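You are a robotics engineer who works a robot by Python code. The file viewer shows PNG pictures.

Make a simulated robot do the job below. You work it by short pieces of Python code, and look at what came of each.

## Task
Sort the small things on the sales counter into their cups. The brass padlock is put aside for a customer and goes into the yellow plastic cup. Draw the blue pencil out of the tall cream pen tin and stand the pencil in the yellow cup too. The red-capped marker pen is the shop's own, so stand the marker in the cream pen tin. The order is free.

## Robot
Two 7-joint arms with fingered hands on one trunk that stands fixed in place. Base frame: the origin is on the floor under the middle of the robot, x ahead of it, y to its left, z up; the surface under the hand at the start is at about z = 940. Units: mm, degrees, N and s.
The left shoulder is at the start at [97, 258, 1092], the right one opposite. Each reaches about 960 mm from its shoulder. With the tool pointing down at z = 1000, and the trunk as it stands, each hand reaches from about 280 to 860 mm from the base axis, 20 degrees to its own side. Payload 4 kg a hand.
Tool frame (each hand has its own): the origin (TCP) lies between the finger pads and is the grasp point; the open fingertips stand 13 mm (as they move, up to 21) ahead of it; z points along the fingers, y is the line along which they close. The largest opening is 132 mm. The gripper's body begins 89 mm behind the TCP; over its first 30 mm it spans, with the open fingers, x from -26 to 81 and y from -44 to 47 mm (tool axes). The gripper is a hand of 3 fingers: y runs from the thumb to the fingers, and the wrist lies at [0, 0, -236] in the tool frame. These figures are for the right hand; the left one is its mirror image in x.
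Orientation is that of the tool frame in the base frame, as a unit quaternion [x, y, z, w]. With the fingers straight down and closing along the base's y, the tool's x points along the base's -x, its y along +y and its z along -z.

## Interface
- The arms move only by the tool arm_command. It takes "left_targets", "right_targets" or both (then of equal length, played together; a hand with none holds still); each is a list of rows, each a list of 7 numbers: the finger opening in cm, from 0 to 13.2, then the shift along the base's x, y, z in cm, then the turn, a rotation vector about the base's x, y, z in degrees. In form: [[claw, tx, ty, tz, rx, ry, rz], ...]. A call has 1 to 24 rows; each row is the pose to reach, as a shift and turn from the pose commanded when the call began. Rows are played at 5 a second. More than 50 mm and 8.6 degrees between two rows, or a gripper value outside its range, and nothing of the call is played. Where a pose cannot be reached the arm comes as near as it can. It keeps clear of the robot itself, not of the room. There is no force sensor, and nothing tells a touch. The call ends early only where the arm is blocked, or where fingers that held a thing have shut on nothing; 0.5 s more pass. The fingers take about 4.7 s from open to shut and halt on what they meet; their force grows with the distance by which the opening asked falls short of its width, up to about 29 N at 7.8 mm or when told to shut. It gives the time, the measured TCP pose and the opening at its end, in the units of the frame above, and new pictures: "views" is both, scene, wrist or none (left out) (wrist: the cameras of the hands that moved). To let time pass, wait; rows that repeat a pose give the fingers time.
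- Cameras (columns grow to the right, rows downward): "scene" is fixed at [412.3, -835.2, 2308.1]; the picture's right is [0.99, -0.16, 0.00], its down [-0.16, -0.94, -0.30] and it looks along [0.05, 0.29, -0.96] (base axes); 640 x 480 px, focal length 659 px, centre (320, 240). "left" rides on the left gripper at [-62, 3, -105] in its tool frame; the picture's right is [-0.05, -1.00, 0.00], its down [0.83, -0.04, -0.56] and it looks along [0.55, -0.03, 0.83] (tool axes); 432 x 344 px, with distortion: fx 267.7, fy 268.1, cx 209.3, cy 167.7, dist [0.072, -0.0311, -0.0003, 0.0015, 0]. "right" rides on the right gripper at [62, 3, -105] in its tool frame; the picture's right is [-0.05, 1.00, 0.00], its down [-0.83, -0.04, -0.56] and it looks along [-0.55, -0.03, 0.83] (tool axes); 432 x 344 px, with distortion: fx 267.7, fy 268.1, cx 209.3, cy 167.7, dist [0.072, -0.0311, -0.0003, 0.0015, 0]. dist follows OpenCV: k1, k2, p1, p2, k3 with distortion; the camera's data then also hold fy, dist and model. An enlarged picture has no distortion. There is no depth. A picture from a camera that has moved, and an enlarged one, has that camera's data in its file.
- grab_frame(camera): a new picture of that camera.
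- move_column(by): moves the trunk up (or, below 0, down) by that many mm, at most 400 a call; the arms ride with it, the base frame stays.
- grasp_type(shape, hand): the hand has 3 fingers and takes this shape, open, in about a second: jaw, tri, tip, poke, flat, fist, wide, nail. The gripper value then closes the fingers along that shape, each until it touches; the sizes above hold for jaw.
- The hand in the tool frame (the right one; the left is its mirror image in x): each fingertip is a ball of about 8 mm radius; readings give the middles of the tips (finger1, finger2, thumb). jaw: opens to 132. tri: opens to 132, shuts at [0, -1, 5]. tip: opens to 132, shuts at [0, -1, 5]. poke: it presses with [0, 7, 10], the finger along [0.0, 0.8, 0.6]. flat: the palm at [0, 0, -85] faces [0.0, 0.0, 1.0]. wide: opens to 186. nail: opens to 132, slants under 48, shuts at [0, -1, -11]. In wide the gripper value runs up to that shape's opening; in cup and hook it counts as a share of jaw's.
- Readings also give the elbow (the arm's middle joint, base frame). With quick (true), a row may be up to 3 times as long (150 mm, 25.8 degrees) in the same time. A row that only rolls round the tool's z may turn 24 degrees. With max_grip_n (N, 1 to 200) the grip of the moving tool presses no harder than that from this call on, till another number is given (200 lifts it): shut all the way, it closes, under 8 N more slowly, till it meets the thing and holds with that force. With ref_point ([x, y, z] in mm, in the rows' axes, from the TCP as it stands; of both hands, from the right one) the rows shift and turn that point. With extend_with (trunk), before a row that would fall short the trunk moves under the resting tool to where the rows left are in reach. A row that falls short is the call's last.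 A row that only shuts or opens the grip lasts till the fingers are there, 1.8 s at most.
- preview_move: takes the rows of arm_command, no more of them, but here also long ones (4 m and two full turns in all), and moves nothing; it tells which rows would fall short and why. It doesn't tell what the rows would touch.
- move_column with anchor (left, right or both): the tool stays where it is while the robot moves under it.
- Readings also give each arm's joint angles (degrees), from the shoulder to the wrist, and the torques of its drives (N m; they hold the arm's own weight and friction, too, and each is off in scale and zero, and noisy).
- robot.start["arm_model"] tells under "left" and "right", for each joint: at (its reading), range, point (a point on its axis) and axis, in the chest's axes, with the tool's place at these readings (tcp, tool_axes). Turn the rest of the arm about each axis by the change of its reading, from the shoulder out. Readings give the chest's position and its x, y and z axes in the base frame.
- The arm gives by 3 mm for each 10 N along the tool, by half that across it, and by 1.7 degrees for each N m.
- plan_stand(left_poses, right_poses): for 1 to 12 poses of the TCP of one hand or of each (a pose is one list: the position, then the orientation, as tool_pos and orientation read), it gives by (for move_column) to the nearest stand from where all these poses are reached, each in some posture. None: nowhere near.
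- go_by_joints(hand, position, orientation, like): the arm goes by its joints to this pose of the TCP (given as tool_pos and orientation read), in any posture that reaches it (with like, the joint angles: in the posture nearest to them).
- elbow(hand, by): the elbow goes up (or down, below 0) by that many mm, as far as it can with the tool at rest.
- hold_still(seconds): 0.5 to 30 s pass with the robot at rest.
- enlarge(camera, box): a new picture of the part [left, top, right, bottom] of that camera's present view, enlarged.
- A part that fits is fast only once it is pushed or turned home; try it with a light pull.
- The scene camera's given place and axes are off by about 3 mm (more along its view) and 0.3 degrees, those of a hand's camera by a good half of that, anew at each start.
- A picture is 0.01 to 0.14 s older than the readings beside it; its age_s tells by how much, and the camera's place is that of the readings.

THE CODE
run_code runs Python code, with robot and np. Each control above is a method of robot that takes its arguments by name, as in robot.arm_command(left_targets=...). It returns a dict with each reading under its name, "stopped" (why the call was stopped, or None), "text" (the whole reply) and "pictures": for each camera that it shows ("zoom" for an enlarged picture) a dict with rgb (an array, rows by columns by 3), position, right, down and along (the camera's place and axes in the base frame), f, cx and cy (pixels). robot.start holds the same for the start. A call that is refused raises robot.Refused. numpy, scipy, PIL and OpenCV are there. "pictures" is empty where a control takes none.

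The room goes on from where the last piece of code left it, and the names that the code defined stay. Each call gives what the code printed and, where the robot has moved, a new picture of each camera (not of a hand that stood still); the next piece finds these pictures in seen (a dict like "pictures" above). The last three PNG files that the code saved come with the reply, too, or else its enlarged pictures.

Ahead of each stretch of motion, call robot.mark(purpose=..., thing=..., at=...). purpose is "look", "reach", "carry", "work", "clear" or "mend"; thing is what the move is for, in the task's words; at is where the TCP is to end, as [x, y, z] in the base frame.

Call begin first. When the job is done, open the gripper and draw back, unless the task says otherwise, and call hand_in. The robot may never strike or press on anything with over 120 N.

Request:
begin()

```text
The code runs in /workdir/runs/start0.
clock: 0.0
left_tool_pos: [490.4, -6.8, 1323.0]
left_orientation: [-0.001, 1.0, 0.001, 0.0]
left_opening: 132.0
left_shape: jaw
left_fingertips: [[-11.9, 74.2, 5.5], [12.1, 73.7, 4.5], [-0.4, -74.7, 3.6]]
left_joint angles: [165.2, 4.0, -118.2, 49.2, -31.5, 115.0, -46.7]
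left_joint torques: [11.69, 3.3, 2.51, -5.6, 0.83, -0.2, -0.29]
left_elbow: [275.5, 251.5, 1379.6]
right_tool_pos: [381.4, -546.4, 1275.6]
right_orientation: [0.001, 1.0, 0.001, -0.001]
right_opening: 131.9
right_shape: jaw
right_fingertips: [[11.8, 74.4, 4.6], [-12.4, 74.3, 5.2], [-0.2, -74.9, 3.5]]
right_joint angles: [33.2, 137.1, -5.4, 73.8, -48.3, 115.4, 73.5]
right_joint torques: [5.51, 15.36, 9.17, -3.22, 0.73, 0.12, -0.02]
right_elbow: [50.5, -489.9, 1337.4]
trunk travel left (down, up): [-139.0, 323.0]
chest position: [62.6, -1.5, 1102.5]
chest axes: [[0.9638, 0.0007, -0.2665], [-0.0002, 1.0, 0.0019], [0.2665, -0.0018, 0.9638]]
at 0 s; pictures: scene, right, left
```

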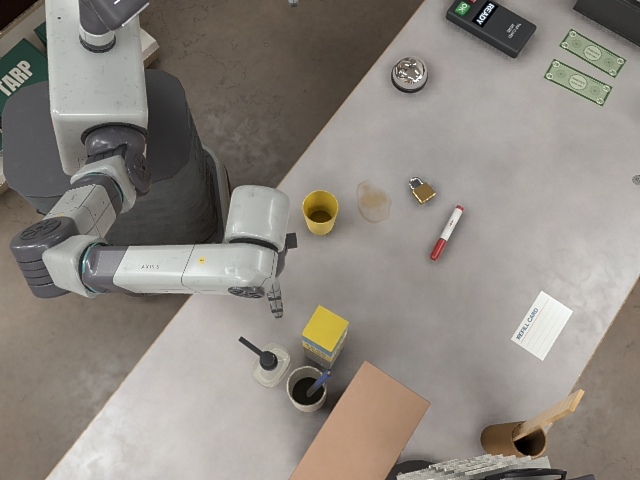

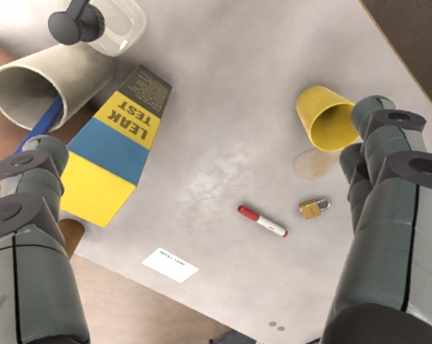

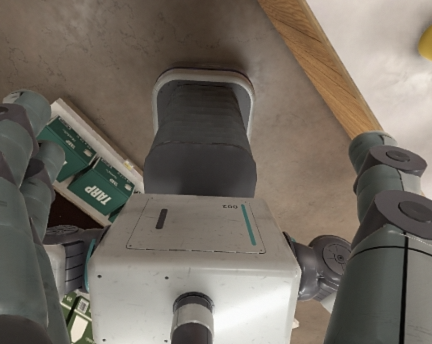

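```python
import json
from PIL import Image
print(robot.start.keys())
print(robot.start['arm_model'])
for k,p in robot.start['pictures'].items():
    print(k,{a:b for a,b in p.items() if a!='rgb'})
Z={}
Z['a']=robot.enlarge(camera='scene',box=[280,160,480,280])['pictures']['zoom']
Z['b']=robot.enlarge(camera='scene',box=[230,290,390,430])['pictures']['zoom']
Z['c']=robot.enlarge(camera='right',box=[0,0,200,200])['pictures']['zoom']
for k in Z: print(k,Z[k]['rgb'].shape,{a:b for a,b in Z[k].items() if a!='rgb'})
```

```text
dict_keys(['stopped', 'text', 'clock', 'left_tool_pos', 'left_orientation', 'left_opening', 'left_shape', 'left_fingertips', 'left_joint angles', 'left_joint torques', 'left_elbow', 'right_tool_pos', 'right_orientation', 'right_opening', 'right_shape', 'right_fingertips', 'right_joint angles', 'right_joint torques', 'right_elbow', 'trunk travel left (down, up)', 'chest position', 'chest axes', 'pictures', 'arm_model'])
{'left': {'at': [165.17, 4.04, -118.18, 49.24, -31.49, 115.01, -46.72], 'range': [[-66.0, 170.0], [-23.0, 147.0], [-147.0, 147.0], [2.0, 144.0], [-164.0, 164.0], [-115.0, 115.0], [-172.0, 172.0]], 'point': [[35.8, 186.8, -0.2], [35.8, 260.3, -0.4], [61.5, 267.7, 98.0], [136.2, 257.1, 325.6], [194.7, 203.1, 419.7], [283.9, -1.2, 556.3], [298.8, -1.3, 503.3]], 'axis': [[-0.0005, -1.0, 0.0019], [-0.9677, 0.001, 0.2522], [-0.2517, -0.0721, -0.9651], [0.8448, 0.4702, -0.2554], [-0.522, 0.6192, -0.5866], [0.6589, 0.7295, 0.1836], [-0.2701, 0.0016, 0.9628]], 'slides': [False, False, False, False, False, False, False], 'tcp': [347.8, -1.6, 328.7], 'tool_axes': [[-0.9628, -0.0021, -0.2701], [-0.0016, 1.0, -0.0021], [0.2701, -0.0016, -0.9628]]}, 'right': {'at': [33.17, 137.14, -5.38, 73.81, -48.25, 115.36, 73.52], 'range': [[-66.0, 170.0], [-23.0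, 147.0], [-147.0, 147.0], [2.0, 144.0], [-164.0, 164.0], [-115.0, 115.0], [-172.0, 172.0]], 'point': [[35.6, -182.5, 0.4], [35.6, -256.1, 0.6], [-5.6, -325.2, 63.1], [-74.2, -488.8, 224.5], [-8.3, -539.1, 315.7], [191.7, -541.2, 484.1], [206.4, -541.3, 431.1]], 'axis': [[-0.0005, -1.0, 0.0019], [-0.835, -0.0006, -0.5503], [-0.4037, -0.6789, 0.6133], [-0.2939, 0.7311, 0.6157], [0.7194, -0.2549, 0.6461], [0.2738, 0.959, 0.0735], [0.2687, -0.003, -0.9632]], 'slides': [False, False, False, False, False, False, False], 'tcp': [255.2, -541.9, 256.4], 'tool_axes': [[-0.9632, -0.0003, -0.2687], [0.0005, 1.0, -0.0029], [0.2687, -0.003, -0.9632]]}}
scene {'position': array([ 412.3, -835.2, 2308.1]), 'right': array([ 0.9866, -0.1629,  0.    ]), 'down': array([-0.1556, -0.9427, -0.2952]), 'along': array([ 0.0481,  0.2913, -0.9554]), 'f': 659.4, 'cx': 320.0, 'cy': 240.0, 'age_s': 0.028}
right {'position': array([ 322. , -541.7, 1381.6]), 'right': array([5.150e-02, 9.987e-01, 7.000e-04]), 'down': array([ 0.8319, -0.0432,  0.5533]), 'along': array([ 0.5526, -0.028 , -0.833 ]), 'f': 267.7, 'cx': 209.3, 'cy': 167.7, 'fy': 268.1, 'dist': array([ 0.072 , -0.0311, -0.0003,  0.0015,  0.    ]), 'model': 'radial', 'age_s': 0.031}
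left {'position': array([ 552. ,   -3.4, 1429. ]), 'right': array([ 0.0546, -0.9985, -0.0031]), 'down': array([-0.8308, -0.0471,  0.5544]), 'along': array([-0.5538, -0.0277, -0.8322]), 'f': 267.7, 'cx': 209.3, 'cy': 167.7, 'fy': 268.1, 'dist': array([ 0.072 , -0.0311, -0.0003,  0.0015,  0.    ]), 'model': 'radial', 'age_s': 0.034}
a (480, 640, 3) {'position': array([ 412.3, -835.2, 2308.1]), 'right': array([ 0.9866, -0.1629,  0.    ]), 'down': array([-0.1556, -0.9427, -0.2952]), 'along': array([ 0.0481,  0.2913, -0.9554]), 'f': 2110.1, 'cx': 128.0, 'cy': 304.0, 'age_s': 0.028}
b (480, 640, 3) {'position': array([ 412.3, -835.2, 2308.1]), 'right': array([ 0.9866, -0.1629,  0.    ]), 'down': array([-0.1556, -0.9427, -0.2952]), 'along': array([ 0.0481,  0.2913, -0.9554]), 'f': 2260.8, 'cx': 354.3, 'cy': -171.4, 'age_s': 0.028}
c (343, 432, 3) {'position': array([ 322. , -541.7, 1381.6]), 'right': array([5.150e-02, 9.987e-01, 7.000e-04]), 'down': array([ 0.8319, -0.0432,  0.5533]), 'along': array([ 0.5526, -0.028 , -0.833 ]), 'f': 468.8, 'cx': 382.7, 'cy': 286.5, 'age_s': 0.031}
at 0 s; pictures: 002_zoom.png, 003_zoom.png, 004_zoom.png
```

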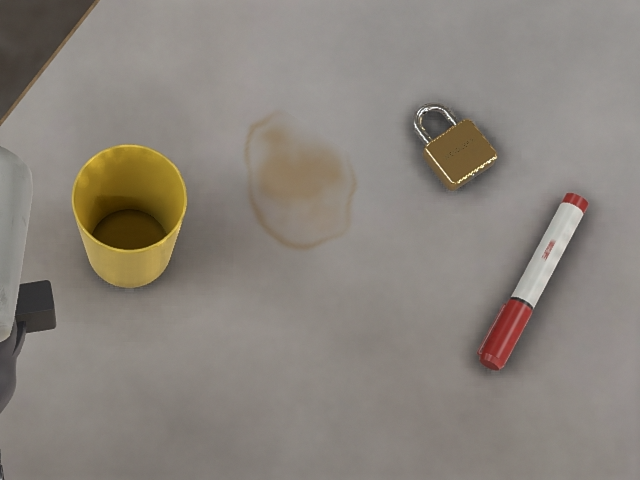

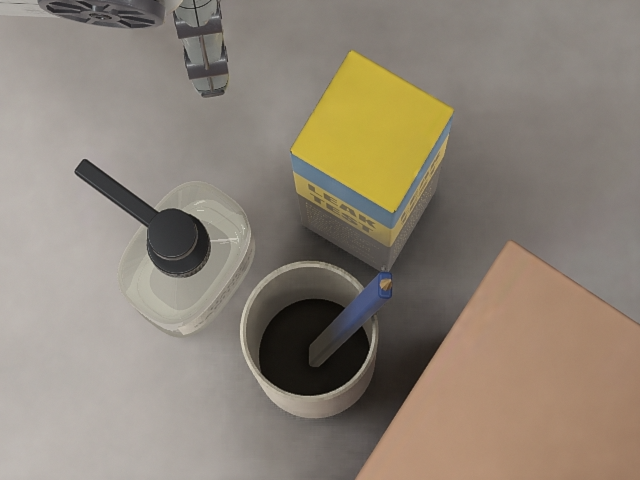

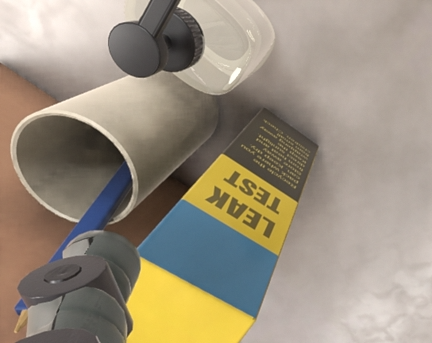

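```python
def zoom(cam,box): return robot.enlarge(camera=cam,box=box)['pictures']['zoom']
Z['d']=zoom('scene',[270,355,350,415])
Z['e']=zoom('right',[0,40,120,180])
Z['f']=zoom('right',[220,70,380,250])
for k in 'def': print(k,Z[k]['rgb'].shape,{a:b for a,b in Z[k].items() if a in('f','cx','cy')})
```

```text
d (480, 640, 3) {'f': 5275.2, 'cx': 400.0, 'cy': -920.0}
e (343, 432, 3) {'f': 669.3, 'cx': 546.2, 'cy': 312.5}
f (343, 432, 3) {'f': 515.1, 'cx': 45.7, 'cy': 185.9}
at 0 s; pictures: 005_zoom.png, 006_zoom.png, 007_zoom.png
```

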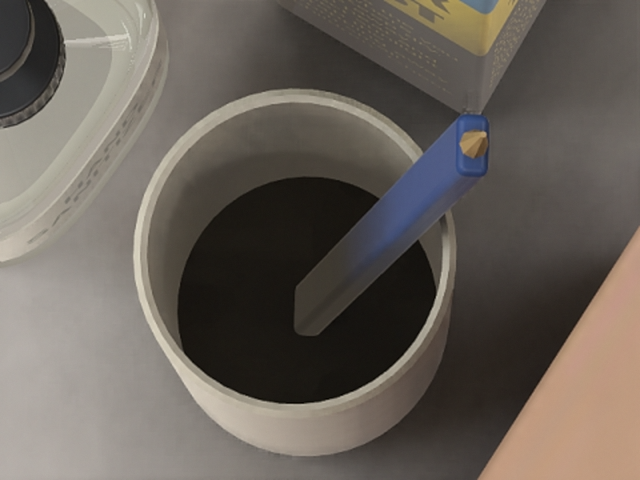

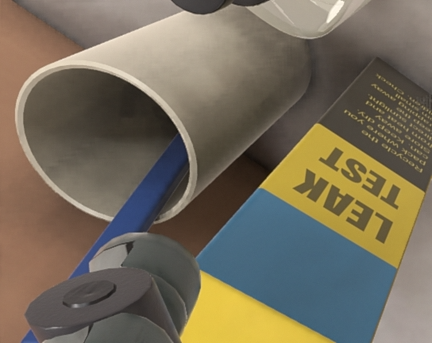

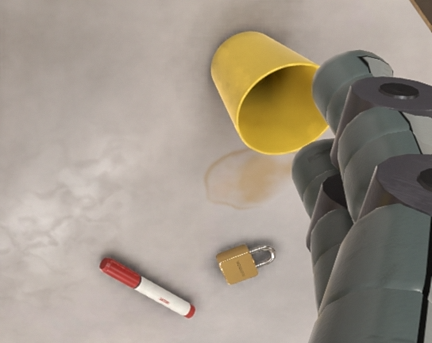

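```python
import cv2
from scipy.spatial.transform import Rotation as R
from scipy.optimize import least_squares
np.set_printoptions(precision=1,suppress=True)
def ray(p,u,v):
    if 'dist' in p:
        K=np.array([[p['f'],0,p['cx']],[0,p['fy'],p['cy']],[0,0,1]])
        x,y=cv2.undistortPoints(np.array([[[u,v]]],float),K,np.array(p['dist']))[0,0]
    else: x=(u-p['cx'])/p['f']; y=(v-p['cy'])/p['f']
    d=p['along']+x*p['right']+y*p['down']
    return np.array(p['position'],float),d/np.linalg.norm(d)
def onz(p,u,v,z):
    o,d=ray(p,u,v); return o+d*(z-o[2])/d[2]
def tri(*obs):
    A=np.zeros((3,3));b=np.zeros(3);rs=[ray(*o) for o in obs]
    for o,d in rs:
        M=np.eye(3)-np.outer(d,d);A+=M;b+=M@o
    x=np.linalg.solve(A,b)
    return x,np.array([np.linalg.norm(np.cross(x-o,d)) for o,d in rs])
def proj(p,X):
    X=np.atleast_2d(X)-p['position']
    c=np.stack([X@p['right'],X@p['down'],X@p['along']],1)
    if 'dist' in p:
        K=np.array([[p['f'],0,p['cx']],[0,p['fy'],p['cy']],[0,0,1]])
        return cv2.projectPoints(c,np.zeros(3),np.zeros(3),K,np.array(p['dist']))[0][:,0]
    return c[:,:2]/c[:,2:]*p['f']+[p['cx'],p['cy']]
S0=robot.start['pictures']['scene'];R0=robot.start['pictures']['right']
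print('marker cap end',tri((Z['a'],490,364),(Z['f'],102,264)))
print('marker tail',tri((Z['a'],578,197),(Z['f'],194,313)))
print('marker cap joint',tri((Z['a'],522,301),(Z['f'],138,283)))
print('lock',tri((Z['a'],461,151),(Z['f'],238,266)))
print('stain',tri((Z['a'],305,248),(Z['f'],206,183)))
print('pencil tip',tri((Z['d'],480,143),(Z['c'],16,333)))
print('box top corners',tri((Z['b'],352,51),(R0,104,227)),tri((Z['b'],291,151),(R0,137,185)))
print('box bottom',tri((Z['b'],385,277),(Z['c'],263,108)),tri((Z['b'],304,226),(Z['c'],318,146)))
Z['g']=zoom('scene',[295,180,355,240])
Z['h']=zoom('scene',[395,165,455,215])
Z['i']=zoom('right',[0,110,50,190])
```

```text
marker cap end (array([ 712. , -500.9,  953.8]), array([1.9, 1.9]))
marker tail (array([ 796.3, -392.7,  953.2]), array([3.8, 3.8]))
marker cap joint (array([ 742.4, -460.7,  954.3]), array([2.7, 2.7]))
lock (array([ 724.3, -349.2,  953. ]), array([1.4, 1.4]))
stain (array([ 603.9, -402.8,  963. ]), array([2.7, 2.7]))
pencil tip (array([ 450.6, -725.5, 1207.7]), array([4.7, 4.7]))
box top corners (array([ 448.1, -620.1, 1253.6]), array([2.8, 2.8])) (array([ 429. , -630.9, 1208.4]), array([32., 32.]))
box bottom (array([ 451.8, -686.7,  802.2]), array([6.8, 6.8])) (array([ 433. , -634.2,  928.8]), array([32.7, 32.7]))
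at 0 s; pictures: 008_zoom.png, 009_zoom.png, 010_zoom.png
```

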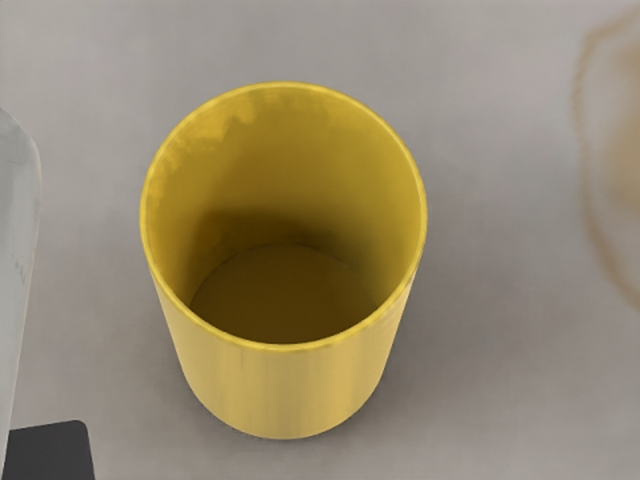

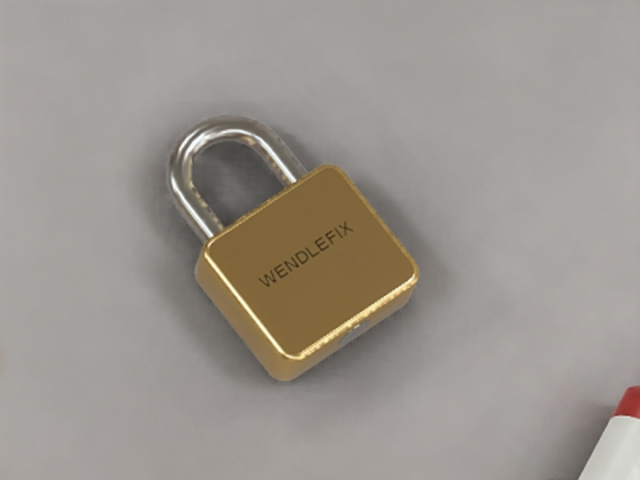

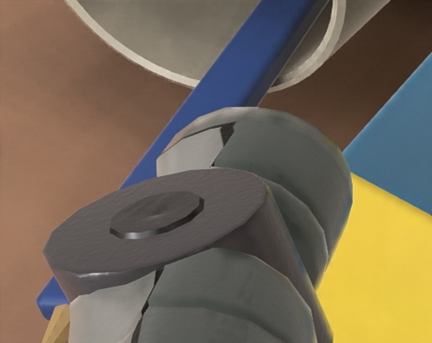

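```python
def fitcirc(obs,x0):
    def res(x):
        r=[]
        for p,pts in obs:
            for u,v in pts:
                q=onz(p,u,v,x[2]); r.append(np.hypot(q[0]-x[0],q[1]-x[1])-x[3])
        return r
    s=least_squares(res,x0); return s.x,s.fun
print('tin',fitcirc([(Z['d'],[(134,250),(295,88),(457,252),(297,417)]),(Z['e'],[(16,115),(30,78),(75,61),(130,78),(170,117),(195,170),(185,208),(110,219),(60,192),(27,155)])],[400,-740,1100,40]))
print('cup',fitcirc([(Z['g'],[(140,213),(285,81),(428,216),(285,351)]),(Z['f'],[(236,122),(250,87),(300,62),(275,154),(245,143),(310,142)])],[480,-400,1030,40]))
for z in (940,950):
  print('tin bottom near',onz(Z['d'],305,456,z),'cup bottom near',onz(Z['g'],287,439,z),'inner far',onz(Z['g'],285,243,z+3))
  print('tin inner bottom', onz(Z['d'],310,176,z+3),onz(Z['d'],178,305,z+3),onz(Z['d'],438,295,z+3))
  print('box bottom',onz(Z['b'],385,277,z),onz(Z['b'],304,226,z),onz(Z['b'],436,192,z),'|',onz(Z['c'],263,108,z),onz(Z['c'],318,146,z))
print('pencil bottom',onz(Z['d'],305,312,945))
for z in (1100,1130,1160):
  print(z,[onz(Z['b'],*q,z) for q in [(352,51),(453,110),(393,213),(291,151)]],'|',[onz(R0,*q,z) for q in [(104,227),(137,185),(69,151)]])
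print('lock',[onz(Z['h'],*q,955) for q in [(200,243),(335,158),(423,275),(290,365),(200,118)]])
print('marker',[onz(Z['a'],*q,950) for q in [(488,368),(578,195),(512,297),(532,307),(479,354),(503,364),(562,202),(584,212)]])
```

```text
tin (array([ 409.6, -733.1, 1106.5,   35.4]), array([ 4.7, -1.6, -3.2,  3.1, -1.2, -1.7, -1.5, -1.4, -1.9,  1.5,  3.4,
        0.7, -0.5, -0.4]))
cup (array([ 488.1, -380.1, 1048.1,   35.5]), array([ 0.7, -0.6,  1.4,  2.4, -1.3, -1.6,  0.1, -0.1, -0.8, -0.1]))
tin bottom near [ 398.7 -771.1  940. ] cup bottom near [ 485.  -406.9  940. ] inner far [ 493.5 -352.   943. ]
tin inner bottom [ 410.9 -703.3  943. ] [ 372.9 -729.6  943. ] [ 438.1 -737.8  943. ]
box bottom [ 453.6 -697.4  940. ] [ 410.7 -659.7  940. ] [ 492.4 -652.6  940. ] | [ 416.2 -654.5  940. ] [ 452.9 -609.3  940. ]
tin bottom near [ 398.8 -771.6  950. ] cup bottom near [ 484.4 -410.   950. ] inner far [ 492.9 -355.5  953. ]
tin inner bottom [ 410.9 -704.3  953. ] [ 373.2 -730.3  953. ] [ 437.9 -738.5  953. ]
box bottom [ 453.3 -698.4  950. ] [ 410.7 -661.   950. ] [ 491.9 -653.9  950. ] | [ 414.1 -651.9  950. ] [ 450.  -607.8  950. ]
pencil bottom [ 404.3 -736.6  945. ]
1100 [array([ 451.3, -591.3, 1100. ]), array([ 499.7, -632. , 1100. ]), array([ 458.6, -681.2, 1100. ]), array([ 410.2, -639.7, 1100. ])] | [array([ 604.5, -710.1, 1100. ]), array([ 531.1, -647.4, 1100. ]), array([ 476.3, -717.4, 1100. ])]
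1130 [array([ 450.3, -597.4, 1130. ]), array([ 497.6, -637.1, 1130. ]), array([ 457.4, -685. , 1130. ]), array([ 410.3, -644.5, 1130. ])] | [array([ 574.4, -692.2, 1130. ]), array([ 508.8, -636.1, 1130. ]), array([ 459.8, -698.7, 1130. ])]
1160 [array([ 449.4, -603.4, 1160. ]), array([ 495.4, -642.1, 1160. ]), array([ 456.3, -688.8, 1160. ]), array([ 410.3, -649.4, 1160. ])] | [array([ 544.3, -674.2, 1160. ]), array([ 486.5, -624.9, 1160. ]), array([ 443.4, -680. , 1160. ])]
lock [array([ 699.7, -342.9,  955. ]), array([ 734.6, -327.5,  955. ]), array([ 748.5, -358.9,  955. ]), array([ 713.9, -375.4,  955. ]), array([ 706. , -312.7,  955. ])]
marker [array([ 710.4, -504.4,  950. ]), array([ 797.3, -394.2,  950. ]), array([ 737. , -458.4,  950. ]), array([ 748.7, -467.5,  950. ]), array([ 706.6, -493.9,  950. ]), array([ 720.9, -503.3,  950. ]), array([ 785.4, -397.4,  950. ]), array([ 798.6, -407. ,  950. ])]
at 0 s; pictures: none, as the robot has not moved
```

```python
print('pump top',tri((Z['b'],173,233),(Z['c'],135,48)))
print('brown base',[onz(Z['c'],*q,940) for q in [(0,62),(55,100),(170,177),(190,186)]])
for z in (940,1100,1200,1300): print(z,[onz(S0,*q,z) for q in [(366,361),(431,403),(290,479)]])
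Z['j']=zoom('right',[30,140,150,270])
Z['k']=zoom('right',[30,0,180,120])
Z['l']=zoom('scene',[215,175,345,325])
```

```text
pump top (array([ 344.7, -673.1, 1108.4]), array([2.5, 2.5]))
brown base [array([ 367.1, -872.4,  940. ]), array([ 399.8, -838.8,  940. ]), array([ 475.7, -757.8,  940. ]), array([ 485.8, -740.8,  940. ])]
940 [array([ 532.1, -690.3,  940. ]), array([ 646.1, -794.2,  940. ]), array([ 343.8, -890.5,  940. ])]
1100 [array([ 518.1, -707.2, 1100. ]), array([ 618.7, -799. , 1100. ]), array([ 351.8, -884.1, 1100. ])]
1200 [array([ 509.3, -717.8, 1200. ]), array([ 601.6, -802. , 1200. ]), array([ 356.8, -880. , 1200. ])]
1300 [array([ 500.5, -728.4, 1300. ]), array([ 584.6, -805. , 1300. ]), array([ 361.8, -876. , 1300. ])]
at 0 s; pictures: 011_zoom.png, 012_zoom.png, 013_zoom.png
```

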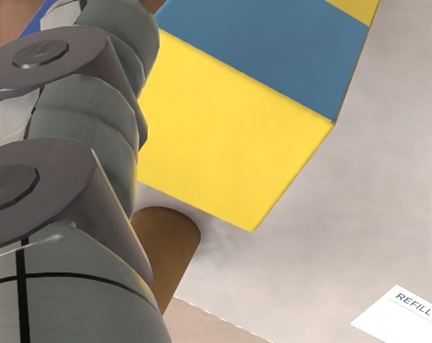

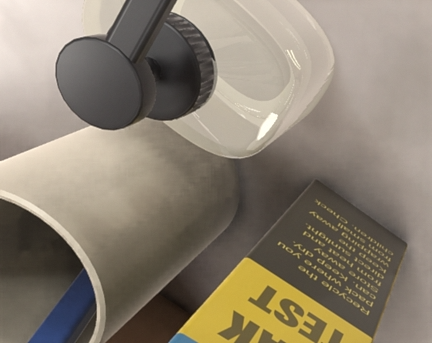

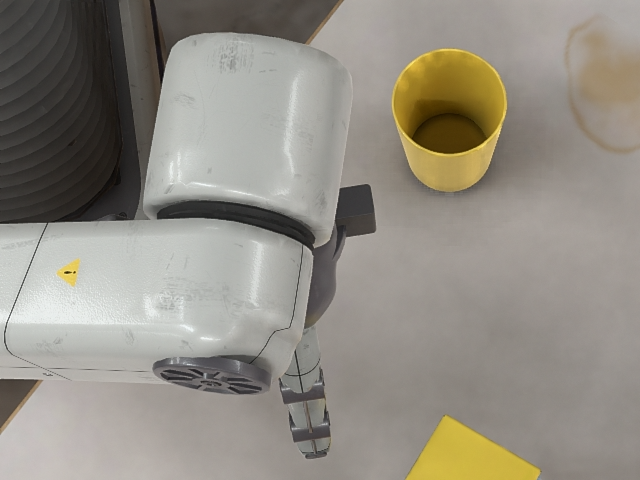

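```python
def corr(p,dr,dt):
    q=dict(p);M=R.from_rotvec(np.radians(dr)).as_matrix()
    for k in('right','down','along'): q[k]=M@p[k]
    q['position']=p['position']+dt; return q
names=dict(sr=[0,0,0],st=[0,0,0],wr=[0,0,0],wt=[0,0,0],zt=[940],tin=[408,-733,1106,36],cup=[488,-380,1048,35,27],A=[451,-612],B=[495,-650],C=[457,-694],D=[414,-656],zb=[1210],m1=[712,-500],m2=[796,-393],m3=[742,-460],lk=[724,-349,955],pt=[450,-725,1207],pump=[345,-673,1108])
def unpack(x):
    o={};i=0
    for k,v in names.items(): o[k]=x[i:i+len(v)];i+=len(v)
    return o
def res(x):
    o=unpack(x);r=[]
    s=lambda k:corr(Z[k],o['sr'],o['st']); w=lambda k:corr(Z[k],o['wr'],o['wt'])
    r+=list(o['sr']/0.3)+list(o['st']/3)+list(o['wr']/0.2)+list(o['wt']/1.7)+[(o['zt'][0]-940)/5]
    zt=o['zt'][0];zb=o['zb'][0]
    def P(p,u,v,X,sig=0.8):
        a,d=ray(p,u,v); e=np.cross(np.array(X)-a,d); r.extend(e/sig)
    def Cc(p,pts,c,z,rad,sig=0.6):
        for u,v in pts:
            q=onz(p,u,v,z); r.append((np.hypot(*(q[:2]-c[:2]))-rad)/sig)
    t=o['tin'];c=o['cup']
    Cc(s('d'),[(134,250),(295,88),(457,252),(297,417)],t,t[2],t[3])
    Cc(w('e'),[(16,115),(30,78),(75,61),(130,78),(170,117),(195,170),(185,208),(110,219),(60,192),(27,155)],t,t[2],t[3])
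    Cc(s('d'),[(305,456)],t,zt,t[3],1.5)
    Cc(s('g'),[(140,213),(285,81),(428,216),(285,351)],c,c[2],c[3])
    Cc(w('f'),[(236,122),(250,87),(300,62),(275,154),(245,143),(310,142)],c,c[2],c[3],1)
    Cc(s('g'),[(287,439),(215,416),(355,413)],c,zt,c[4],1)
    Cc(w('f'),[(250,31),(222,43),(211,68)],c,zt,c[4],1.5)
    P(s('b'),352,51,[*o['A'],zb]);P(s('b'),453,110,[*o['B'],zb]);P(s('b'),393,213,[*o['C'],zb]);P(s('b'),291,151,[*o['D'],zb]);P(s('b'),304,226,[*o['D'],zt],1.5)
    P(w('j'),335,123,[*o['A'],zb]);P(w('j'),254,231,[*o['B'],zb]);P(w('k'),317,179,[*o['D'],zt]);P(w('k'),408,243,[*o['A'],zt])
    P(s('a'),490,364,[*o['m1'],zt+9],2);P(w('f'),102,264,[*o['m1'],zt+9],2)
    P(s('a'),578,197,[*o['m2'],zt+8],2);P(w('f'),194,313,[*o['m2'],zt+8],2)
    P(s('a'),522,301,[*o['m3'],zt+15],2);P(w('f'),138,283,[*o['m3'],zt+15],2)
    P(s('a'),461,151,o['lk'],1.5);P(w('f'),238,266,o['lk'],1.5)
    P(s('b'),173,233,o['pump']);P(w('k'),98,82,o['pump'])
    P(s('d'),480,143,o['pt'],2);P(w('c'),16,333,o['pt'],2)
    return r
sol=least_squares(res,np.concatenate([np.array(v,float) for v in names.values()]))
F=unpack(sol.x)
np.set_printoptions(precision=2)
for k,v in F.items(): print(k,v)
print(sol.fun)
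```

```text
sr [ 0.14 -0.16 -0.01]
st [ 2.11  0.71 -0.63]
wr [-0.02 -0.1  -0.05]
wt [-0.68 -0.23  0.39]
zt [938.34]
tin [ 410.63 -731.59 1108.9    35.29]
cup [ 494.66 -373.03 1035.51   36.84   29.33]
A [ 453.14 -609.01]
B [ 497.58 -646.19]
C [ 459.62 -691.37]
D [ 415.88 -653.92]
zb [1206.91]
m1 [ 719.34 -498.04]
m2 [ 804.99 -388.32]
m3 [ 747.4  -458.51]
lk [ 732.14 -344.29  946.29]
pt [ 452.86 -723.99 1208.78]
pump [ 347.36 -671.   1114.2 ]
[ 0.47 -0.52 -0.02  0.7   0.24 -0.21 -0.12 -0.51 -0.25 -0.4  -0.13  0.23
 -0.33  1.09  1.32  1.11  0.63  0.24  0.35  0.47 -0.59 -3.38 -0.01  2.05
 -1.64 -1.86  0.08  0.41  0.23  0.09  0.17  0.03 -0.07 -0.63  0.1   0.24
  0.19 -0.7  -0.1  -0.06 -0.02 -0.24  0.41  0.09 -0.55  0.17  0.01 -0.47
  0.55  0.06 -0.   -0.   -0.    0.43  0.42  0.07 -0.97 -0.43 -0.06  0.45
 -0.02  0.35  0.18 -0.54  0.51  0.08 -0.18  0.06 -0.01 -0.05  0.01  0.54
  0.15  0.16 -0.39 -0.21 -0.38 -0.74  0.29 -0.12  0.58 -0.52  0.46 -0.15
 -0.43 -0.16  0.07  0.6   0.18  0.36  0.02  0.09 -0.28  0.04 -0.24  0.2
 -0.82 -0.12 -0.19  0.74 -0.38 -0.35  0.55  0.04  0.18 -0.36  0.51]
at 0 s; pictures: none, as the robot has not moved
```

```python
sc=lambda p:corr(p,F['sr'],F['st'])
print('pencil foot',[onz(sc(Z['d']),*q,942) for q in [(296,287),(294,333),(318,335)]])
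for z in (1180,1195,1205): print('pencil top',z,[onz(sc(Z['d']),*q,z) for q in [(458,114),(488,114),(487,177),(457,177)]])
print('top corner',tri((sc(Z['d']),458,176),(Z['i'],38,300)))
zt=938.5
L=[onz(sc(Z['h']),*q,zt+14) for q in [(200,243),(335,158),(423,275),(290,365)]];print('lock',L,np.mean(L,0),onz(sc(Z['h']),196,121,zt+7))
print('lock side', onz(sc(Z['h']),281,381,zt),onz(sc(Z['h']),291,360,zt+14),onz(sc(Z['h']),291,360,zt+17))
print('marker',[onz(sc(Z['a']),*q,zt+9) for q in [(488,368),(578,195),(512,297),(532,307),(479,354),(503,364),(562,202),(584,212)]])
AM=robot.start['arm_model']['right']
ax=np.array(AM['axis']);ax/=np.linalg.norm(ax,axis=1)[:,None];pt=np.array(AM['point']);q0=np.array(AM['at']);rng=np.array(AM['range'])
CH=[np.array(robot.start['chest position']),np.array(robot.start['chest axes']).T]
def fk(q,full=False):
    M=np.eye(3);t=np.zeros(3);P=[];A=[]
    for i in range(7):
        P.append(CH[0]+CH[1]@(M@pt[i]+t));A.append(CH[1]@M@ax[i])
        Ri=R.from_rotvec(ax[i]*np.radians(q[i]-q0[i])).as_matrix()
        t=t+M@(pt[i]-Ri@pt[i]);M=M@Ri
    p=CH[0]+CH[1]@(M@np.array(AM['tcp'])+t);O=CH[1]@M@np.array(AM['tool_axes']).T
    return (p,O,np.array(P),np.array(A)) if full else (p,O)
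print(fk(q0,True))
def ik(p,O,qi,w=0.02):
    def r(q):
        a,b=fk(q);return np.r_[a-p,300*R.from_matrix(b@O.T).as_rotvec(),w*(q-qi)]
    s=least_squares(r,np.clip(qi,rng[:,0]+.01,rng[:,1]-.01),bounds=(rng[:,0],rng[:,1]));return s.x,np.linalg.norm(s.fun[:6])
def ori(head,tilt):
    # tool x points to heading when tilt=0 (fingers down); tilt 90: fingers level toward heading, camera up
    h=np.radians(head);t=np.radians(tilt);d=np.array([np.cos(h),np.sin(h),0]);up=np.array([0,0,1.])
    z=d*np.sin(t)-up*np.cos(t);x=d*np.cos(t)+up*np.sin(t)
    return np.stack([x,np.cross(z,x),z],1)
print(robot.preview_move(right_targets=[[6,35,20,-22,0,0,-66],[6,35,20,-32,0,0,-66]])['text'])
print(robot.preview_move(right_targets=[[6,35,20,-22,0,0,114],[6,35,20,-32,0,0,114]])['text'])
```

```text
pencil foot [array([ 408.87, -725.87,  942.  ]), array([ 406.59, -737.  ,  942.  ]), array([ 412.49, -738.48,  942.  ])]
pencil top 1180 [array([ 449.17, -715.12, 1180.  ]), array([ 455.42, -716.15, 1180.  ]), array([ 453.01, -729.01, 1180.  ]), array([ 446.79, -727.98, 1180.  ])]
pencil top 1195 [array([ 448.71, -716.71, 1195.  ]), array([ 454.87, -717.72, 1195.  ]), array([ 452.5 , -730.41, 1195.  ]), array([ 446.36, -729.4 , 1195.  ])]
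pencil top 1205 [array([ 448.4 , -717.77, 1205.  ]), array([ 454.51, -718.77, 1205.  ]), array([ 452.16, -731.35, 1205.  ]), array([ 446.07, -730.34, 1205.  ])]
top corner (array([ 447.4 , -728.82, 1195.84]), array([0.96, 0.96]))
lock [array([ 706.42, -337.47,  952.5 ]), array([ 741.46, -321.9 ,  952.5 ]), array([ 755.3 , -353.48,  952.5 ]), array([ 720.6 , -370.09,  952.5 ])] [ 730.95 -345.74  952.5 ] [ 713.22 -304.95  945.5 ]
lock side [ 720.9 -368.8  938.5] [ 721.08 -368.93  952.5 ] [ 720.4  -369.96  955.5 ]
marker [array([ 717.07, -499.45,  947.5 ]), array([ 804.35, -388.87,  947.5 ]), array([ 743.71, -453.34,  947.5 ]), array([ 755.51, -462.45,  947.5 ]), array([ 713.19, -488.94,  947.5 ]), array([ 727.58, -498.36,  947.5 ]), array([ 792.36, -392.09,  947.5 ]), array([ 805.61, -401.64,  947.5 ])]
(array([ 377.  , -543.68, 1280.58]), array([[-1., -0.,  0.],
       [-0.,  1., -0.],
       [-0., -0., -1.]]), array([[  97.05, -183.98, 1093.05],
       [  97.12, -257.58, 1093.1 ],
       [  74.08, -326.82, 1164.19],
       [  51.01, -490.76, 1337.72],
       [ 138.84, -541.17, 1407.96],
       [ 376.48, -543.44, 1516.96],
       [ 376.52, -543.43, 1461.96]]), array([[ 0.  , -1.  ,  0.  ],
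       [-0.95, -0.  , -0.31],
       [-0.23, -0.68,  0.7 ],
       [-0.12,  0.73,  0.67],
       [ 0.87, -0.26,  0.43],
       [ 0.28,  0.96, -0.  ],
       [ 0.  , -0.  , -1.  ]]))
every row is in reach
right fingertips at the last pose, as now bent (base frame): [[793.0, -304.0, 953.0], [803.0, -326.0, 953.0], [662.0, -376.0, 954.0]]
every row is in reach
right fingertips at the last pose, as now bent (base frame): [[667.0, -387.0, 953.0], [658.0, -365.0, 953.0], [799.0, -315.0, 954.0]]
at 0 s; pictures: scene
```

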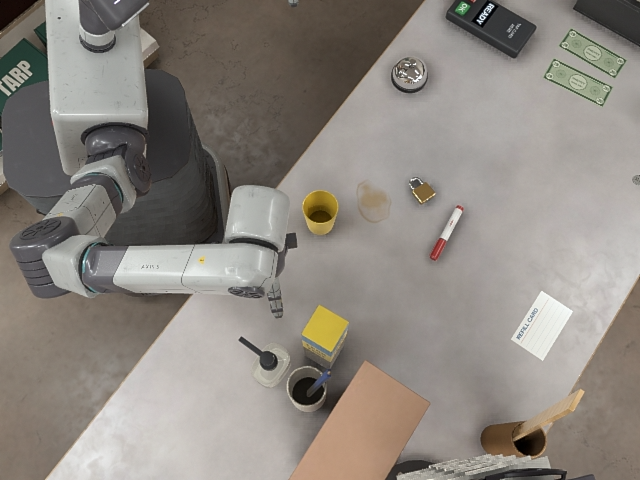

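```python
np.set_printoptions(precision=1)
def sim(keys,q=None,n=12):
    q=q0.copy() if q is None else q.copy()
    for a,b in zip(keys[:-1],keys[1:]):
        a=np.array(a,float);b=np.array(b,float);em=0
        for s in np.linspace(0,1,n+1)[1:]:
            k=a+(b-a)*s;q,e=ik(k[:3],ori(k[3],k[4]),q);em=max(em,e)
        P=fk(q,True)[2];print(b,'q',q.round(),'err %.1f'%em,'elbow',P[3].round(),'wrist',P[5].round())
    return q
print('A')
sim([[381,-546,1276,180,0],[731,-346,1050,114,0],[731,-346,958,114,0],[700,-346,1080,114,0],[495,-373,1062,40,70],[450,-420,1200,30,75],[350,-700,1250,-10,80],[443,-725,1150,-10,80],[443,-725,1350,-10,80],[495,-373,1350,40,85],[495,-373,1150,40,85],[760,-444,1100,52,0],[760,-444,955,52,0],[700,-444,1300,40,45],[410,-732,1300,-15,85],[410,-732,1145,-15,85]])
print('B')
sim([[381,-546,1276,180,0],[731,-346,1050,294,0],[731,-346,958,294,0],[700,-346,1080,294,0],[495,-373,1062,400,70],[450,-420,1200,390,75],[350,-700,1250,350,80],[443,-725,1150,350,80],[443,-725,1350,350,80],[495,-373,1350,400,85],[495,-373,1150,400,85],[760,-444,1100,412,0],[760,-444,955,412,0],[700,-444,1300,400,45],[410,-732,1300,345,85],[410,-732,1145,345,85]])
print([onz(sc(S0),*q,938) for q in [(425,0),(45,480)]])
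```

```text
A
[ 731. -346. 1050.  114.    0.] q [-47. 147.  62.  43. -66.  99. 162.] err 0.0 elbow [ 370. -419. 1218.] wrist [ 731. -346. 1286.]
[ 731. -346.  958.  114.    0.] q [-53. 143.  61.  51. -67.  89. 165.] err 0.0 elbow [ 369. -441. 1186.] wrist [ 731. -346. 1194.]
[ 700. -346. 1080.  114.    0.] q [-42. 143.  62.  51. -66. 101. 165.] err 0.0 elbow [ 348. -441. 1234.] wrist [ 700. -346. 1316.]
[ 495. -373. 1062.   40.   70.] q [ 58. 134. -63. 137.  24.  31. 157.] err 0.0 elbow [ -39. -523. 1258.] wrist [ 325. -516. 1143.]
[ 450. -420. 1200.   30.   75.] q [ 69. 147. -60. 135.  25.  37. 172.] err 16.8 elbow [-112. -465. 1264.] wrist [ 262. -540. 1247.]
[ 350. -700. 1250.  -10.   80.] q [ 82. 147. -74. 113.  23.  25. 172.] err 65.6 elbow [-146. -468. 1207.] wrist [ 155. -698. 1247.]
[ 443. -725. 1150.  -10.   80.] q [ 81. 140. -78. 117.  24.  13. 169.] err 57.6 elbow [-119. -499. 1200.] wrist [ 214. -685. 1191.]
[ 443. -725. 1350.  -10.   80.] q [ 59. 147. -56. 104.  42.  23. 172.] err 42.9 elbow [ -76. -465. 1302.] wrist [ 226. -695. 1349.]
[ 495. -373. 1350.   40.   85.] q [ 54. 147. -36. 123.  47.  47. 172.] err 44.3 elbow [ -57. -458. 1322.] wrist [ 319. -526. 1360.]
[ 495. -373. 1150.   40.   85.] q [ 62. 137. -60. 139.  44.  37. 145.] err 4.3 elbow [ -57. -511. 1261.] wrist [ 315. -524. 1171.]
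[ 760. -444. 1100.   52.    0.] q [ -60.  147.  147.   14. -148.  113.  172.] err 145.2 elbow [ 375. -428. 1193.] wrist [ 707. -545. 1326.]
[ 760. -444.  955.   52.    0.] q [-38. 147.  -5.  50.   1.  70. 172.] err 144.4 elbow [ 344. -445. 1235.] wrist [ 701. -553. 1164.]
[ 700. -444. 1300.   40.   45.] q [  3. 147. -21.  76.  34.  64. 172.] err 125.6 elbow [ 183. -452. 1360.] wrist [ 536. -598. 1377.]
[ 410. -732. 1300.  -15.   85.] q [ 73. 147. -63. 113.  34.  14. 172.] err 99.0 elbow [-123. -466. 1250.] wrist [ 192. -677. 1303.]
[ 410. -732. 1145.  -15.   85.] q [ 94. 143. -86. 122.  23.   7. 163.] err 15.7 elbow [-151. -486. 1146.] wrist [ 183. -671. 1166.]
B
[ 731. -346. 1050.  294.    0.] q [-47. 147.  62.  43. -65.  99. -18.] err 0.0 elbow [ 370. -419. 1218.] wrist [ 731. -346. 1286.]
[ 731. -346.  958.  294.    0.] q [-53. 143.  61.  51. -67.  89. -15.] err 0.0 elbow [ 369. -441. 1186.] wrist [ 731. -346. 1194.]
[ 700. -346. 1080.  294.    0.] q [-42. 143.  62.  51. -66. 101. -15.] err 0.0 elbow [ 347. -441. 1234.] wrist [ 700. -346. 1316.]
[ 495. -373. 1062.  400.   70.] q [ -15.   53.   54.  123.  -68.   62. -127.] err 0.0 elbow [  21. -545.  926.] wrist [ 325. -516. 1143.]
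[ 450. -420. 1200.  390.   75.] q [ -11.   59.   75.  121.  -67.   70. -109.] err 0.0 elbow [  38. -564.  956.] wrist [ 252. -534. 1261.]
[ 350. -700. 1250.  350.   80.] q [ -14.   55.  101.  103.  -90.   80. -108.] err 0.0 elbow [  10. -555.  950.] wrist [ 121. -660. 1291.]
[ 443. -725. 1150.  350.   80.] q [ -12.   49.   82.  102.  -92.   62. -116.] err 0.0 elbow [  11. -535.  915.] wrist [ 214. -685. 1191.]
[ 443. -725. 1350.  350.   80.] q [ -11.   77.   95.   84.  -95.   76. -105.] err 0.0 elbow [  76. -596. 1055.] wrist [ 214. -685. 1391.]
[ 495. -373. 1350.  400.   85.] q [ -13.   82.   74.  106.  -50.   57. -112.] err 0.0 elbow [  97. -598. 1074.] wrist [ 315. -524. 1371.]
[ 495. -373. 1150.  400.   85.] q [ -19.   56.   59.  123.  -54.   50. -132.] err 0.0 elbow [  17. -554.  945.] wrist [ 315. -524. 1171.]
[ 760. -444. 1100.  412.    0.] q [ -54.  147.   92.   24.  -95.  108. -152.] err 25.1 elbow [ 380. -416. 1199.] wrist [ 730. -442. 1329.]
[ 760. -444.  955.  412.    0.] q [ -66.  145.   89.   27.  -90.   98. -150.] err 21.8 elbow [ 391. -425. 1138.] wrist [ 760. -444. 1191.]
[ 700. -444. 1300.  400.   45.] q [ -47.  129.  108.   40.  -75.   97. -130.] err 0.0 elbow [ 302. -502. 1213.] wrist [ 572. -552. 1467.]
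[ 410. -732. 1300.  345.   85.] q [ -44.   61.  111.   96.  -83.   56. -104.] err 0.0 elbow [ -29. -568. 1030.] wrist [ 183. -671. 1321.]
[ 410. -732. 1145.  345.   85.] q [ -36.   43.   89.  107.  -80.   42. -117.] err 0.0 elbow [ -79. -513.  950.] wrist [ 183. -671. 1166.]
[array([842.2, 154.2, 938. ]), array([-122.4, -810.3,  938. ])]
at 0 s; pictures: none, as the robot has not moved
```

```python
cur={'p':np.array(robot.start['right_tool_pos'],float),'O':R.from_quat(robot.start['right_orientation']).as_matrix(),'g':13.2}
def row(g,p,O):
    return [float(g),*((np.array(p)-cur['p'])/10).tolist(),*np.degrees(R.from_matrix(O@cur['O'].T).as_rotvec()).tolist()]
def pv(keys):
    r=robot.preview_move(right_targets=[row(5,k[:3],ori(k[3],k[4])) for k in keys]);print(r['text']);return r
r=pv([[731,-346,1050,114,0],[731,-346,958,114,0],[700,-346,1080,114,0],[495,-373,1062,40,70],[450,-420,1200,30,75],[350,-700,1250,-10,80],[443,-725,1150,-10,80],[443,-725,1350,-10,80],[495,-373,1350,40,85],[495,-373,1150,40,85],[770,-420,1050,52,15],[790,-407,957,52,5],[700,-444,1300,40,45],[410,-732,1300,-15,85],[410,-732,1145,-15,85]])
print(r.keys())
r=pv([[731,-346,1050,294,0],[731,-346,958,294,0],[700,-346,1080,294,0],[495,-373,1062,220,-70],[450,-450,1250,290,10],[350,-700,1250,-10,80],[443,-725,1150,-10,80],[443,-725,1350,-10,80],[495,-373,1350,40,85],[495,-373,1150,40,85],[770,-420,1050,52,15],[790,-407,957,52,5],[700,-444,1300,40,45],[410,-732,1300,-15,85],[410,-732,1145,-15,85]])
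```

```text
right hand would fall short: row 5, 6, 9, 14 (row 5: joint 2, 7 at its end (1 is at the shoulder); short by 37.0 mm and 3.0 degrees; another posture of the arm reaches the last pose; with extend_with the robot looks for a place from which the rows are in reach)
right fingertips at the last pose, as now bent (base frame): [[396.0, -804.0, 1159.0], [394.0, -804.0, 1135.0], [432.0, -660.0, 1147.0]]
dict_keys(['stopped', 'text', 'right hand would fall short', 'right fingertips at the last pose, as now bent (base frame)', 'pictures'])
right hand would fall short: row 9, 14 (row 9: joint 1, 6 at its end (1 is at the shoulder); short by 277.0 mm and 249.0 degrees; another posture of the arm reaches the last pose; with extend_with the robot looks for a place from which the rows are in reach)
right fingertips at the last pose, as now bent (base frame): [[396.0, -804.0, 1159.0], [394.0, -804.0, 1135.0], [432.0, -660.0, 1147.0]]
at 0 s; pictures: scene
```

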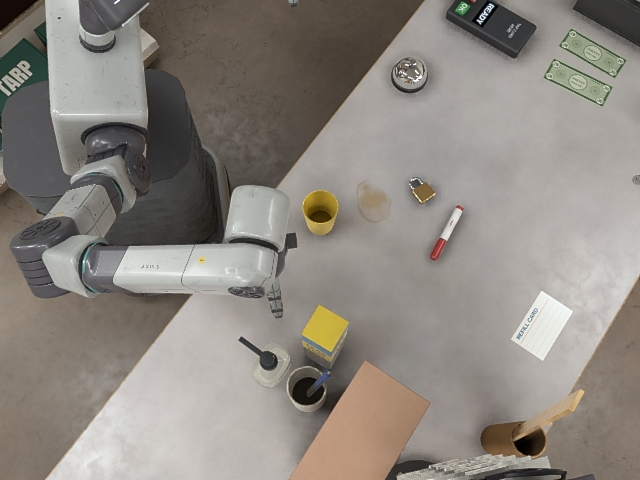

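```python
def rows_of(seq):
    out=[];last=np.zeros(3)
    for g,p,O in seq:
        r=row(g,p,O);v=np.array(r[4:]);n=np.linalg.norm(v)
        if n>1e-6:
            w=v*(1-360/n)
            if np.linalg.norm(w-last)<np.linalg.norm(v-last): v=w
        last=v;out.append(r[:4]+v.tolist())
    return out
def pv(keys):
    r=robot.preview_move(right_targets=rows_of([(5,k[:3],ori(k[3],k[4])) for k in keys]));print(r['text']);return r
rest=[[350,-700,1250,-10,80],[443,-725,1150,-10,80],[443,-725,1350,-10,80],[495,-373,1350,40,85],[495,-373,1150,40,85],[770,-420,1050,52,15],[790,-407,957,52,5],[700,-444,1300,40,45],[410,-732,1300,-15,85],[410,-732,1145,-15,85]]
r=pv([[731,-346,1050,294,0],[731,-346,958,294,0],[700,-346,1080,294,0],[495,-373,1062,220,-70],[450,-450,1250,290,10]]+rest)
r=pv([[731,-346,1050,294,0],[731,-346,958,294,0],[700,-346,1080,294,0],[600,-360,1100,350,30],[495,-373,1062,400,75],[450,-450,1200,390,80]]+rest)
rs=np.random.RandomState(0)
def sols(k,n=40):
    o=[]
    for i in range(n):
        q,e=ik(np.array(k[:3],float),ori(k[3],k[4]),rs.uniform(rng[:,0],rng[:,1]),0.005)
        if e<1:o.append((fk(q,True)[2][3].round(),q.round()))
    o.sort(key=lambda a:(a[1][5]>0,a[0][2]));print(k)
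    for a in o:print('  ',a)
sols([443,-725,1150,-10,80]);sols([495,-373,1062,220,-70]);sols([495,-373,1150,40,85])
```

```text
[ 121.,   13.,   72.,  108.,  -27., -115.,    4.]))
   (array([-122., -500., 1192.]), array([ 84., 140., -64., 120., 134., -13.,  66.]))
   (array([ 405., -360., 1197.]), array([ 122.,   12.,   73.,  107.,  -28., -114.,    3.]))
   (array([ 385., -355., 1248.]), array([ 132.,   11.,   77.,  106.,  -38., -109.,   -5.]))
   (array([ -69., -465., 1306.]), array([  57.,  147.,  -59.,  106., -142.,  -23.,   -4.]))
   (array([ -69., -465., 1306.]), array([  57.,  147.,  -59.,  106., -142.,  -23.,   -4.]))
   (array([ -69., -465., 1306.]), array([  57.,  147.,  -59.,  106., -142.,  -23.,   -4.]))
   (array([ 330., -353., 1323.]), array([150.,  11.,  86., 104., -54., -98., -16.]))
   (array([  99., -520.,  875.]), array([  14.,   45.,   76.,  102., -106.,   78., -118.]))
   (array([ 238., -481.,  877.]), array([  46.,   36.,   73.,  104., -128.,  100., -130.]))
   (array([  43., -531.,  896.]), array([  -2.,   48.,   79.,  102.,  -98.,   69., -116.]))
   (array([ 335., -441.,  931.]), array([  69.,   27.,   76.,  107., -149.,  113., -145.]))
   (array([-104., -531., 1065.]), array([ -66.,   48.,   96.,  104.,  -53.,   30., -129.]))
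   (array([-104., -531., 1065.]), array([ -66.,   48.,   96.,  104.,  -53.,   30., -129.]))
   (array([-110., -529., 1082.]), array([ 109.,  133.,  -83.,  104.,  -47.,   27., -133.]))
   (array([-121., -512., 1156.]), array([  90.,  137.,  -81.,  111.,   -9.,   16., -163.]))
   (array([-120., -500., 1195.]), array([ 82., 140., -79., 116.,  20.,  13., 172.]))
   (array([-120., -500., 1195.]), array([ 82., 140., -79., 116.,  20.,  13., 172.]))
   (array([ -96., -473., 1273.]), array([ 64., 146., -71., 122.,  67.,  18., 135.]))
   (array([ -88., -468., 1288.]), array([ 61., 147., -70., 122.,  72.,  20., 132.]))
   (array([ -88., -468., 1288.]), array([ 61., 147., -70., 122.,  72.,  20., 132.]))
   (array([ 308., -346., 1346.]), array([156.,  10.,  99., 121., 123.,  94., 142.]))
   (array([ 243., -355., 1386.]), array([170.,  11., 103., 122., 115.,  82., 136.]))
   (array([ 243., -355., 1386.]), array([170.,  11., 103., 122., 115.,  82., 136.]))
   (array([ 243., -355., 1386.]), array([170.,  11., 103., 122., 115.,  82., 136.]))
[495, -373, 1062, 220, -70]
   (array([ 242., -359.,  801.]), array([  38.,   14.,   44.,  143.,   80., -115., -104.]))
   (array([  52., -513.,  871.]), array([  -1.,   44.,   54.,  143.,  100.,  -73., -104.]))
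   (array([  52., -513.,  872.]), array([  -1.,   44.,   54.,  143.,  100.,  -73., -104.]))
   (array([  27., -529.,  899.]), array([  -9.,   48.,   59.,  143.,  104.,  -67., -105.]))
   (array([  25., -531.,  902.]), array([ 170.,  131., -121.,  143.,  104.,  -66., -105.]))
   (array([ -50., -565., 1080.]), array([ 112.,  121.,  -79.,  141.,  131.,  -39., -121.]))
   (array([ -55., -561., 1126.]), array([  98.,  122.,  -67.,  140.,  141.,  -34., -129.]))
   (array([ 341., -187., 1321.]), array([ 150.,  -17.,  109.,  123.,  -74., -115.,  141.]))
   (array([   9., -474., 1342.]), array([  40.,  144.,  -38.,  126., -140.,  -40.,  164.]))
   (array([  23., -459., 1358.]), array([  36.,  147.,  -38.,  125., -134.,  -43.,  159.]))
   (array([  23., -459., 1358.]), array([  36.,  147.,  -38.,  125., -134.,  -43.,  159.]))
   (array([  23., -459., 1358.]), array([  36.,  147.,  -38.,  125., -134.,  -43.,  159.]))
   (array([  23., -459., 1358.]), array([  36.,  147.,  -38.,  125., -134.,  -43.,  159.]))
   (array([ 258., -246., 1393.]), array([170.,  -6., 124., 122., -89., -95., 137.]))
   (array([ 153., -450.,  817.]), array([ 22.,  31.,  45., 122., -91.,  94.,  59.]))
   (array([ 113., -482.,  836.]), array([ 14.,  37.,  46., 122., -85.,  85.,  59.]))
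   (array([  77., -508.,  863.]), array([  5.,  44.,  47., 122., -80.,  77.,  58.]))
   (array([  54., -524.,  885.]), array([ -2.,  48.,  49., 123., -76.,  71.,  56.]))
   (array([  16., -548.,  934.]), array([-18.,  54.,  56., 123., -67.,  61.,  52.]))
   (array([ -23., -567., 1013.]), array([-45.,  60.,  71., 125., -52.,  48.,  43.]))
   (array([ -37., -569., 1058.]), array([118., 119., -99., 126., -43.,  41.,  35.]))
   (array([ -40., -569., 1069.]), array([-66.,  61.,  84., 126., -40.,  40.,  33.]))
   (array([ -47., -566., 1109.]), array([ 99., 120., -87., 128., -29.,  36.,  23.]))
   (array([ -48., -566., 1116.]), array([ 97., 121., -86., 128., -27.,  35.,  21.]))
   (array([ -25., -503., 1296.]), array([ 50., 138., -59., 139.,  37.,  33., -34.]))
   (array([ 336., -176., 1322.]), array([151., -19., 115., 143., 100., 115., -60.]))
   (array([   5., -464., 1349.]), array([ 39., 147., -53., 141.,  53.,  41., -46.]))
   (array([ 304., -197., 1357.]), array([160., -15., 119., 143.,  96., 107., -61.]))
   (array([ 258., -231., 1393.]), array([170.,  -9., 124., 143.,  91.,  96., -62.]))
[495, -373, 1150, 40, 85]
   (array([ 225., -408.,  815.]), array([ 36.,  22.,  47., 142.,  90., -96.,  82.]))
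   (array([ 202., -426.,  816.]), array([ 32.,  26.,  47., 142.,  92., -91.,  82.]))
   (array([ 240., -395.,  816.]), array([ 39.,  20.,  47., 142.,  88., -99.,  82.]))
   (array([ 191., -435.,  817.]), array([ 30.,  27.,  48., 142.,  93., -89.,  82.]))
   (array([ 130., -479.,  836.]), array([ 18.,  36.,  51., 142.,  99., -76.,  81.]))
   (array([ 313., -329.,  839.]), array([  52.,    8.,   47.,  142.,   80., -115.,   81.]))
   (array([ 313., -329.,  839.]), array([  52.,    8.,   47.,  142.,   80., -115.,   81.]))
   (array([ 313., -329.,  839.]), array([  52.,    8.,   47.,  142.,   80., -115.,   81.]))
   (array([  41., -534.,  901.]), array([ -5.,  49.,  62., 141., 111., -57.,  76.]))
   (array([ -52., -563., 1070.]), array([117., 121., -75., 138., 146., -33.,  52.]))
   (array([ -54., -563., 1079.]), array([-66.,  58., 107., 138., 149., -33.,  50.]))
   (array([ -62., -557., 1126.]), array([ 99., 123., -62., 135., 164., -31.,  37.]))
   (array([ -62., -557., 1126.]), array([ 99., 123., -62., 135., 164., -31.,  37.]))
   (array([ -62., -557., 1126.]), array([ 99., 123., -62., 135., 164., -31.,  37.]))
   (array([ -60., -534., 1216.]), array([  73.,  130.,  -46.,  129., -164.,  -33.,    9.]))
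   (array([ -60., -534., 1216.]), array([  73.,  130.,  -46.,  129., -164.,  -33.,    9.]))
   (array([ -48., -511., 1270.]), array([  61.,  136.,  -42.,  126., -146.,  -38.,   -6.]))
   (array([ -40., -498., 1293.]), array([  55.,  139.,  -41.,  125., -139.,  -41.,  -12.]))
   (array([ -10., -460., 1346.]), array([  43.,  147.,  -40.,  123., -125.,  -51.,  -24.]))
   (array([ -10., -460., 1346.]), array([  43.,  147.,  -40.,  123., -125.,  -51.,  -24.]))
   (array([ -10., -460., 1346.]), array([  43.,  147.,  -40.,  123., -125.,  -51.,  -24.]))
   (array([ -10., -460., 1346.]), array([  43.,  147.,  -40.,  123., -125.,  -51.,  -24.]))
   (array([ 255., -230., 1394.]), array([ 170.,   -9.,  117.,  121.,  -78., -110.,  -36.]))
   (array([ 239., -410.,  823.]), array([  39.,   23.,   47.,  121.,  -93.,   97., -117.]))
   (array([ 109., -505.,  859.]), array([  13.,   43.,   47.,  122.,  -74.,   70., -120.]))
   (array([   0., -560.,  969.]), array([ -28.,   58.,   64.,  124.,  -48.,   46., -136.]))
   (array([  -5., -562.,  978.]), array([ 149.,  122., -114.,  124.,  -46.,   44., -138.]))
   (array([ -17., -565., 1000.]), array([ 140.,  121., -109.,  125.,  -40.,   41., -143.]))
   (array([ -27., -567., 1020.]), array([ -48.,   60.,   76.,  126.,  -35.,   39., -148.]))
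   (array([ -38., -567., 1046.]), array([ 123.,  120.,  -98.,  127.,  -27.,   36., -154.]))
   (array([ -56., -562., 1106.]), array([ 101.,  122.,  -85.,  131.,   -7.,   31., -172.]))
   (array([ -56., -562., 1106.]), array([ 101.,  122.,  -85.,  131.,   -7.,   31., -172.]))
   (array([ -64., -551., 1157.]), array([ 86., 126., -76., 134.,  11.,  30., 172.]))
   (array([ -66., -544., 1181.]), array([ 80., 128., -71., 136.,  20.,  31., 165.]))
   (array([ 256., -216., 1392.]), array([170., -12., 121., 142.,  98., 112., 124.]))
   (array([ 256., -215., 1392.]), array([170., -12., 121., 142.,  98., 112., 124.]))
at 0 s; pictures: scene
```

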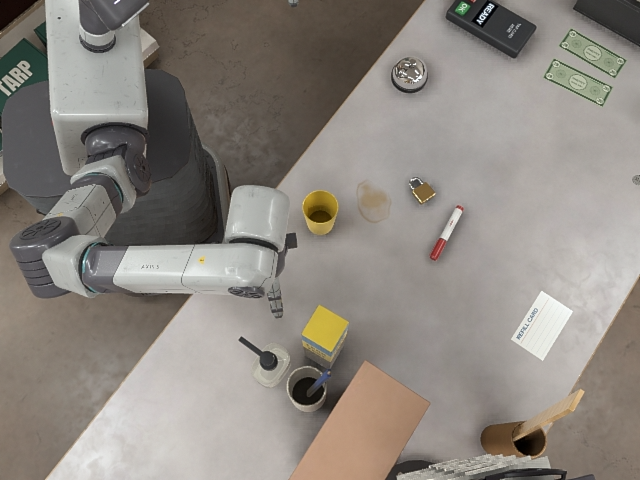

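```python
r=pv([[731,-346,1050,294,0],[731,-346,958,294,0],[700,-346,1080,294,0],[495,-373,1062,220,-70],[450,-450,1250,290,10]]+rest)
r=pv([[731,-346,1050,294,0],[731,-346,958,294,0],[700,-346,1080,294,0],[600,-360,1100,350,30],[495,-373,1062,400,75],[450,-450,1200,390,80]]+rest)
```

```text
every row is in reach
right fingertips at the last pose, as now bent (base frame): [[396.0, -804.0, 1159.0], [394.0, -804.0, 1135.0], [432.0, -660.0, 1147.0]]
right hand would fall short: row 13 (row 13: joint 2 at its end (1 is at the shoulder); short by 40.0 mm and 8.0 degrees; another posture of the arm reaches the last pose; with extend_with the robot looks for a place from which the rows are in reach)
right fingertips at the last pose, as now bent (base frame): [[396.0, -804.0, 1159.0], [394.0, -804.0, 1135.0], [432.0, -660.0, 1147.0]]
at 0 s; pictures: scene
```

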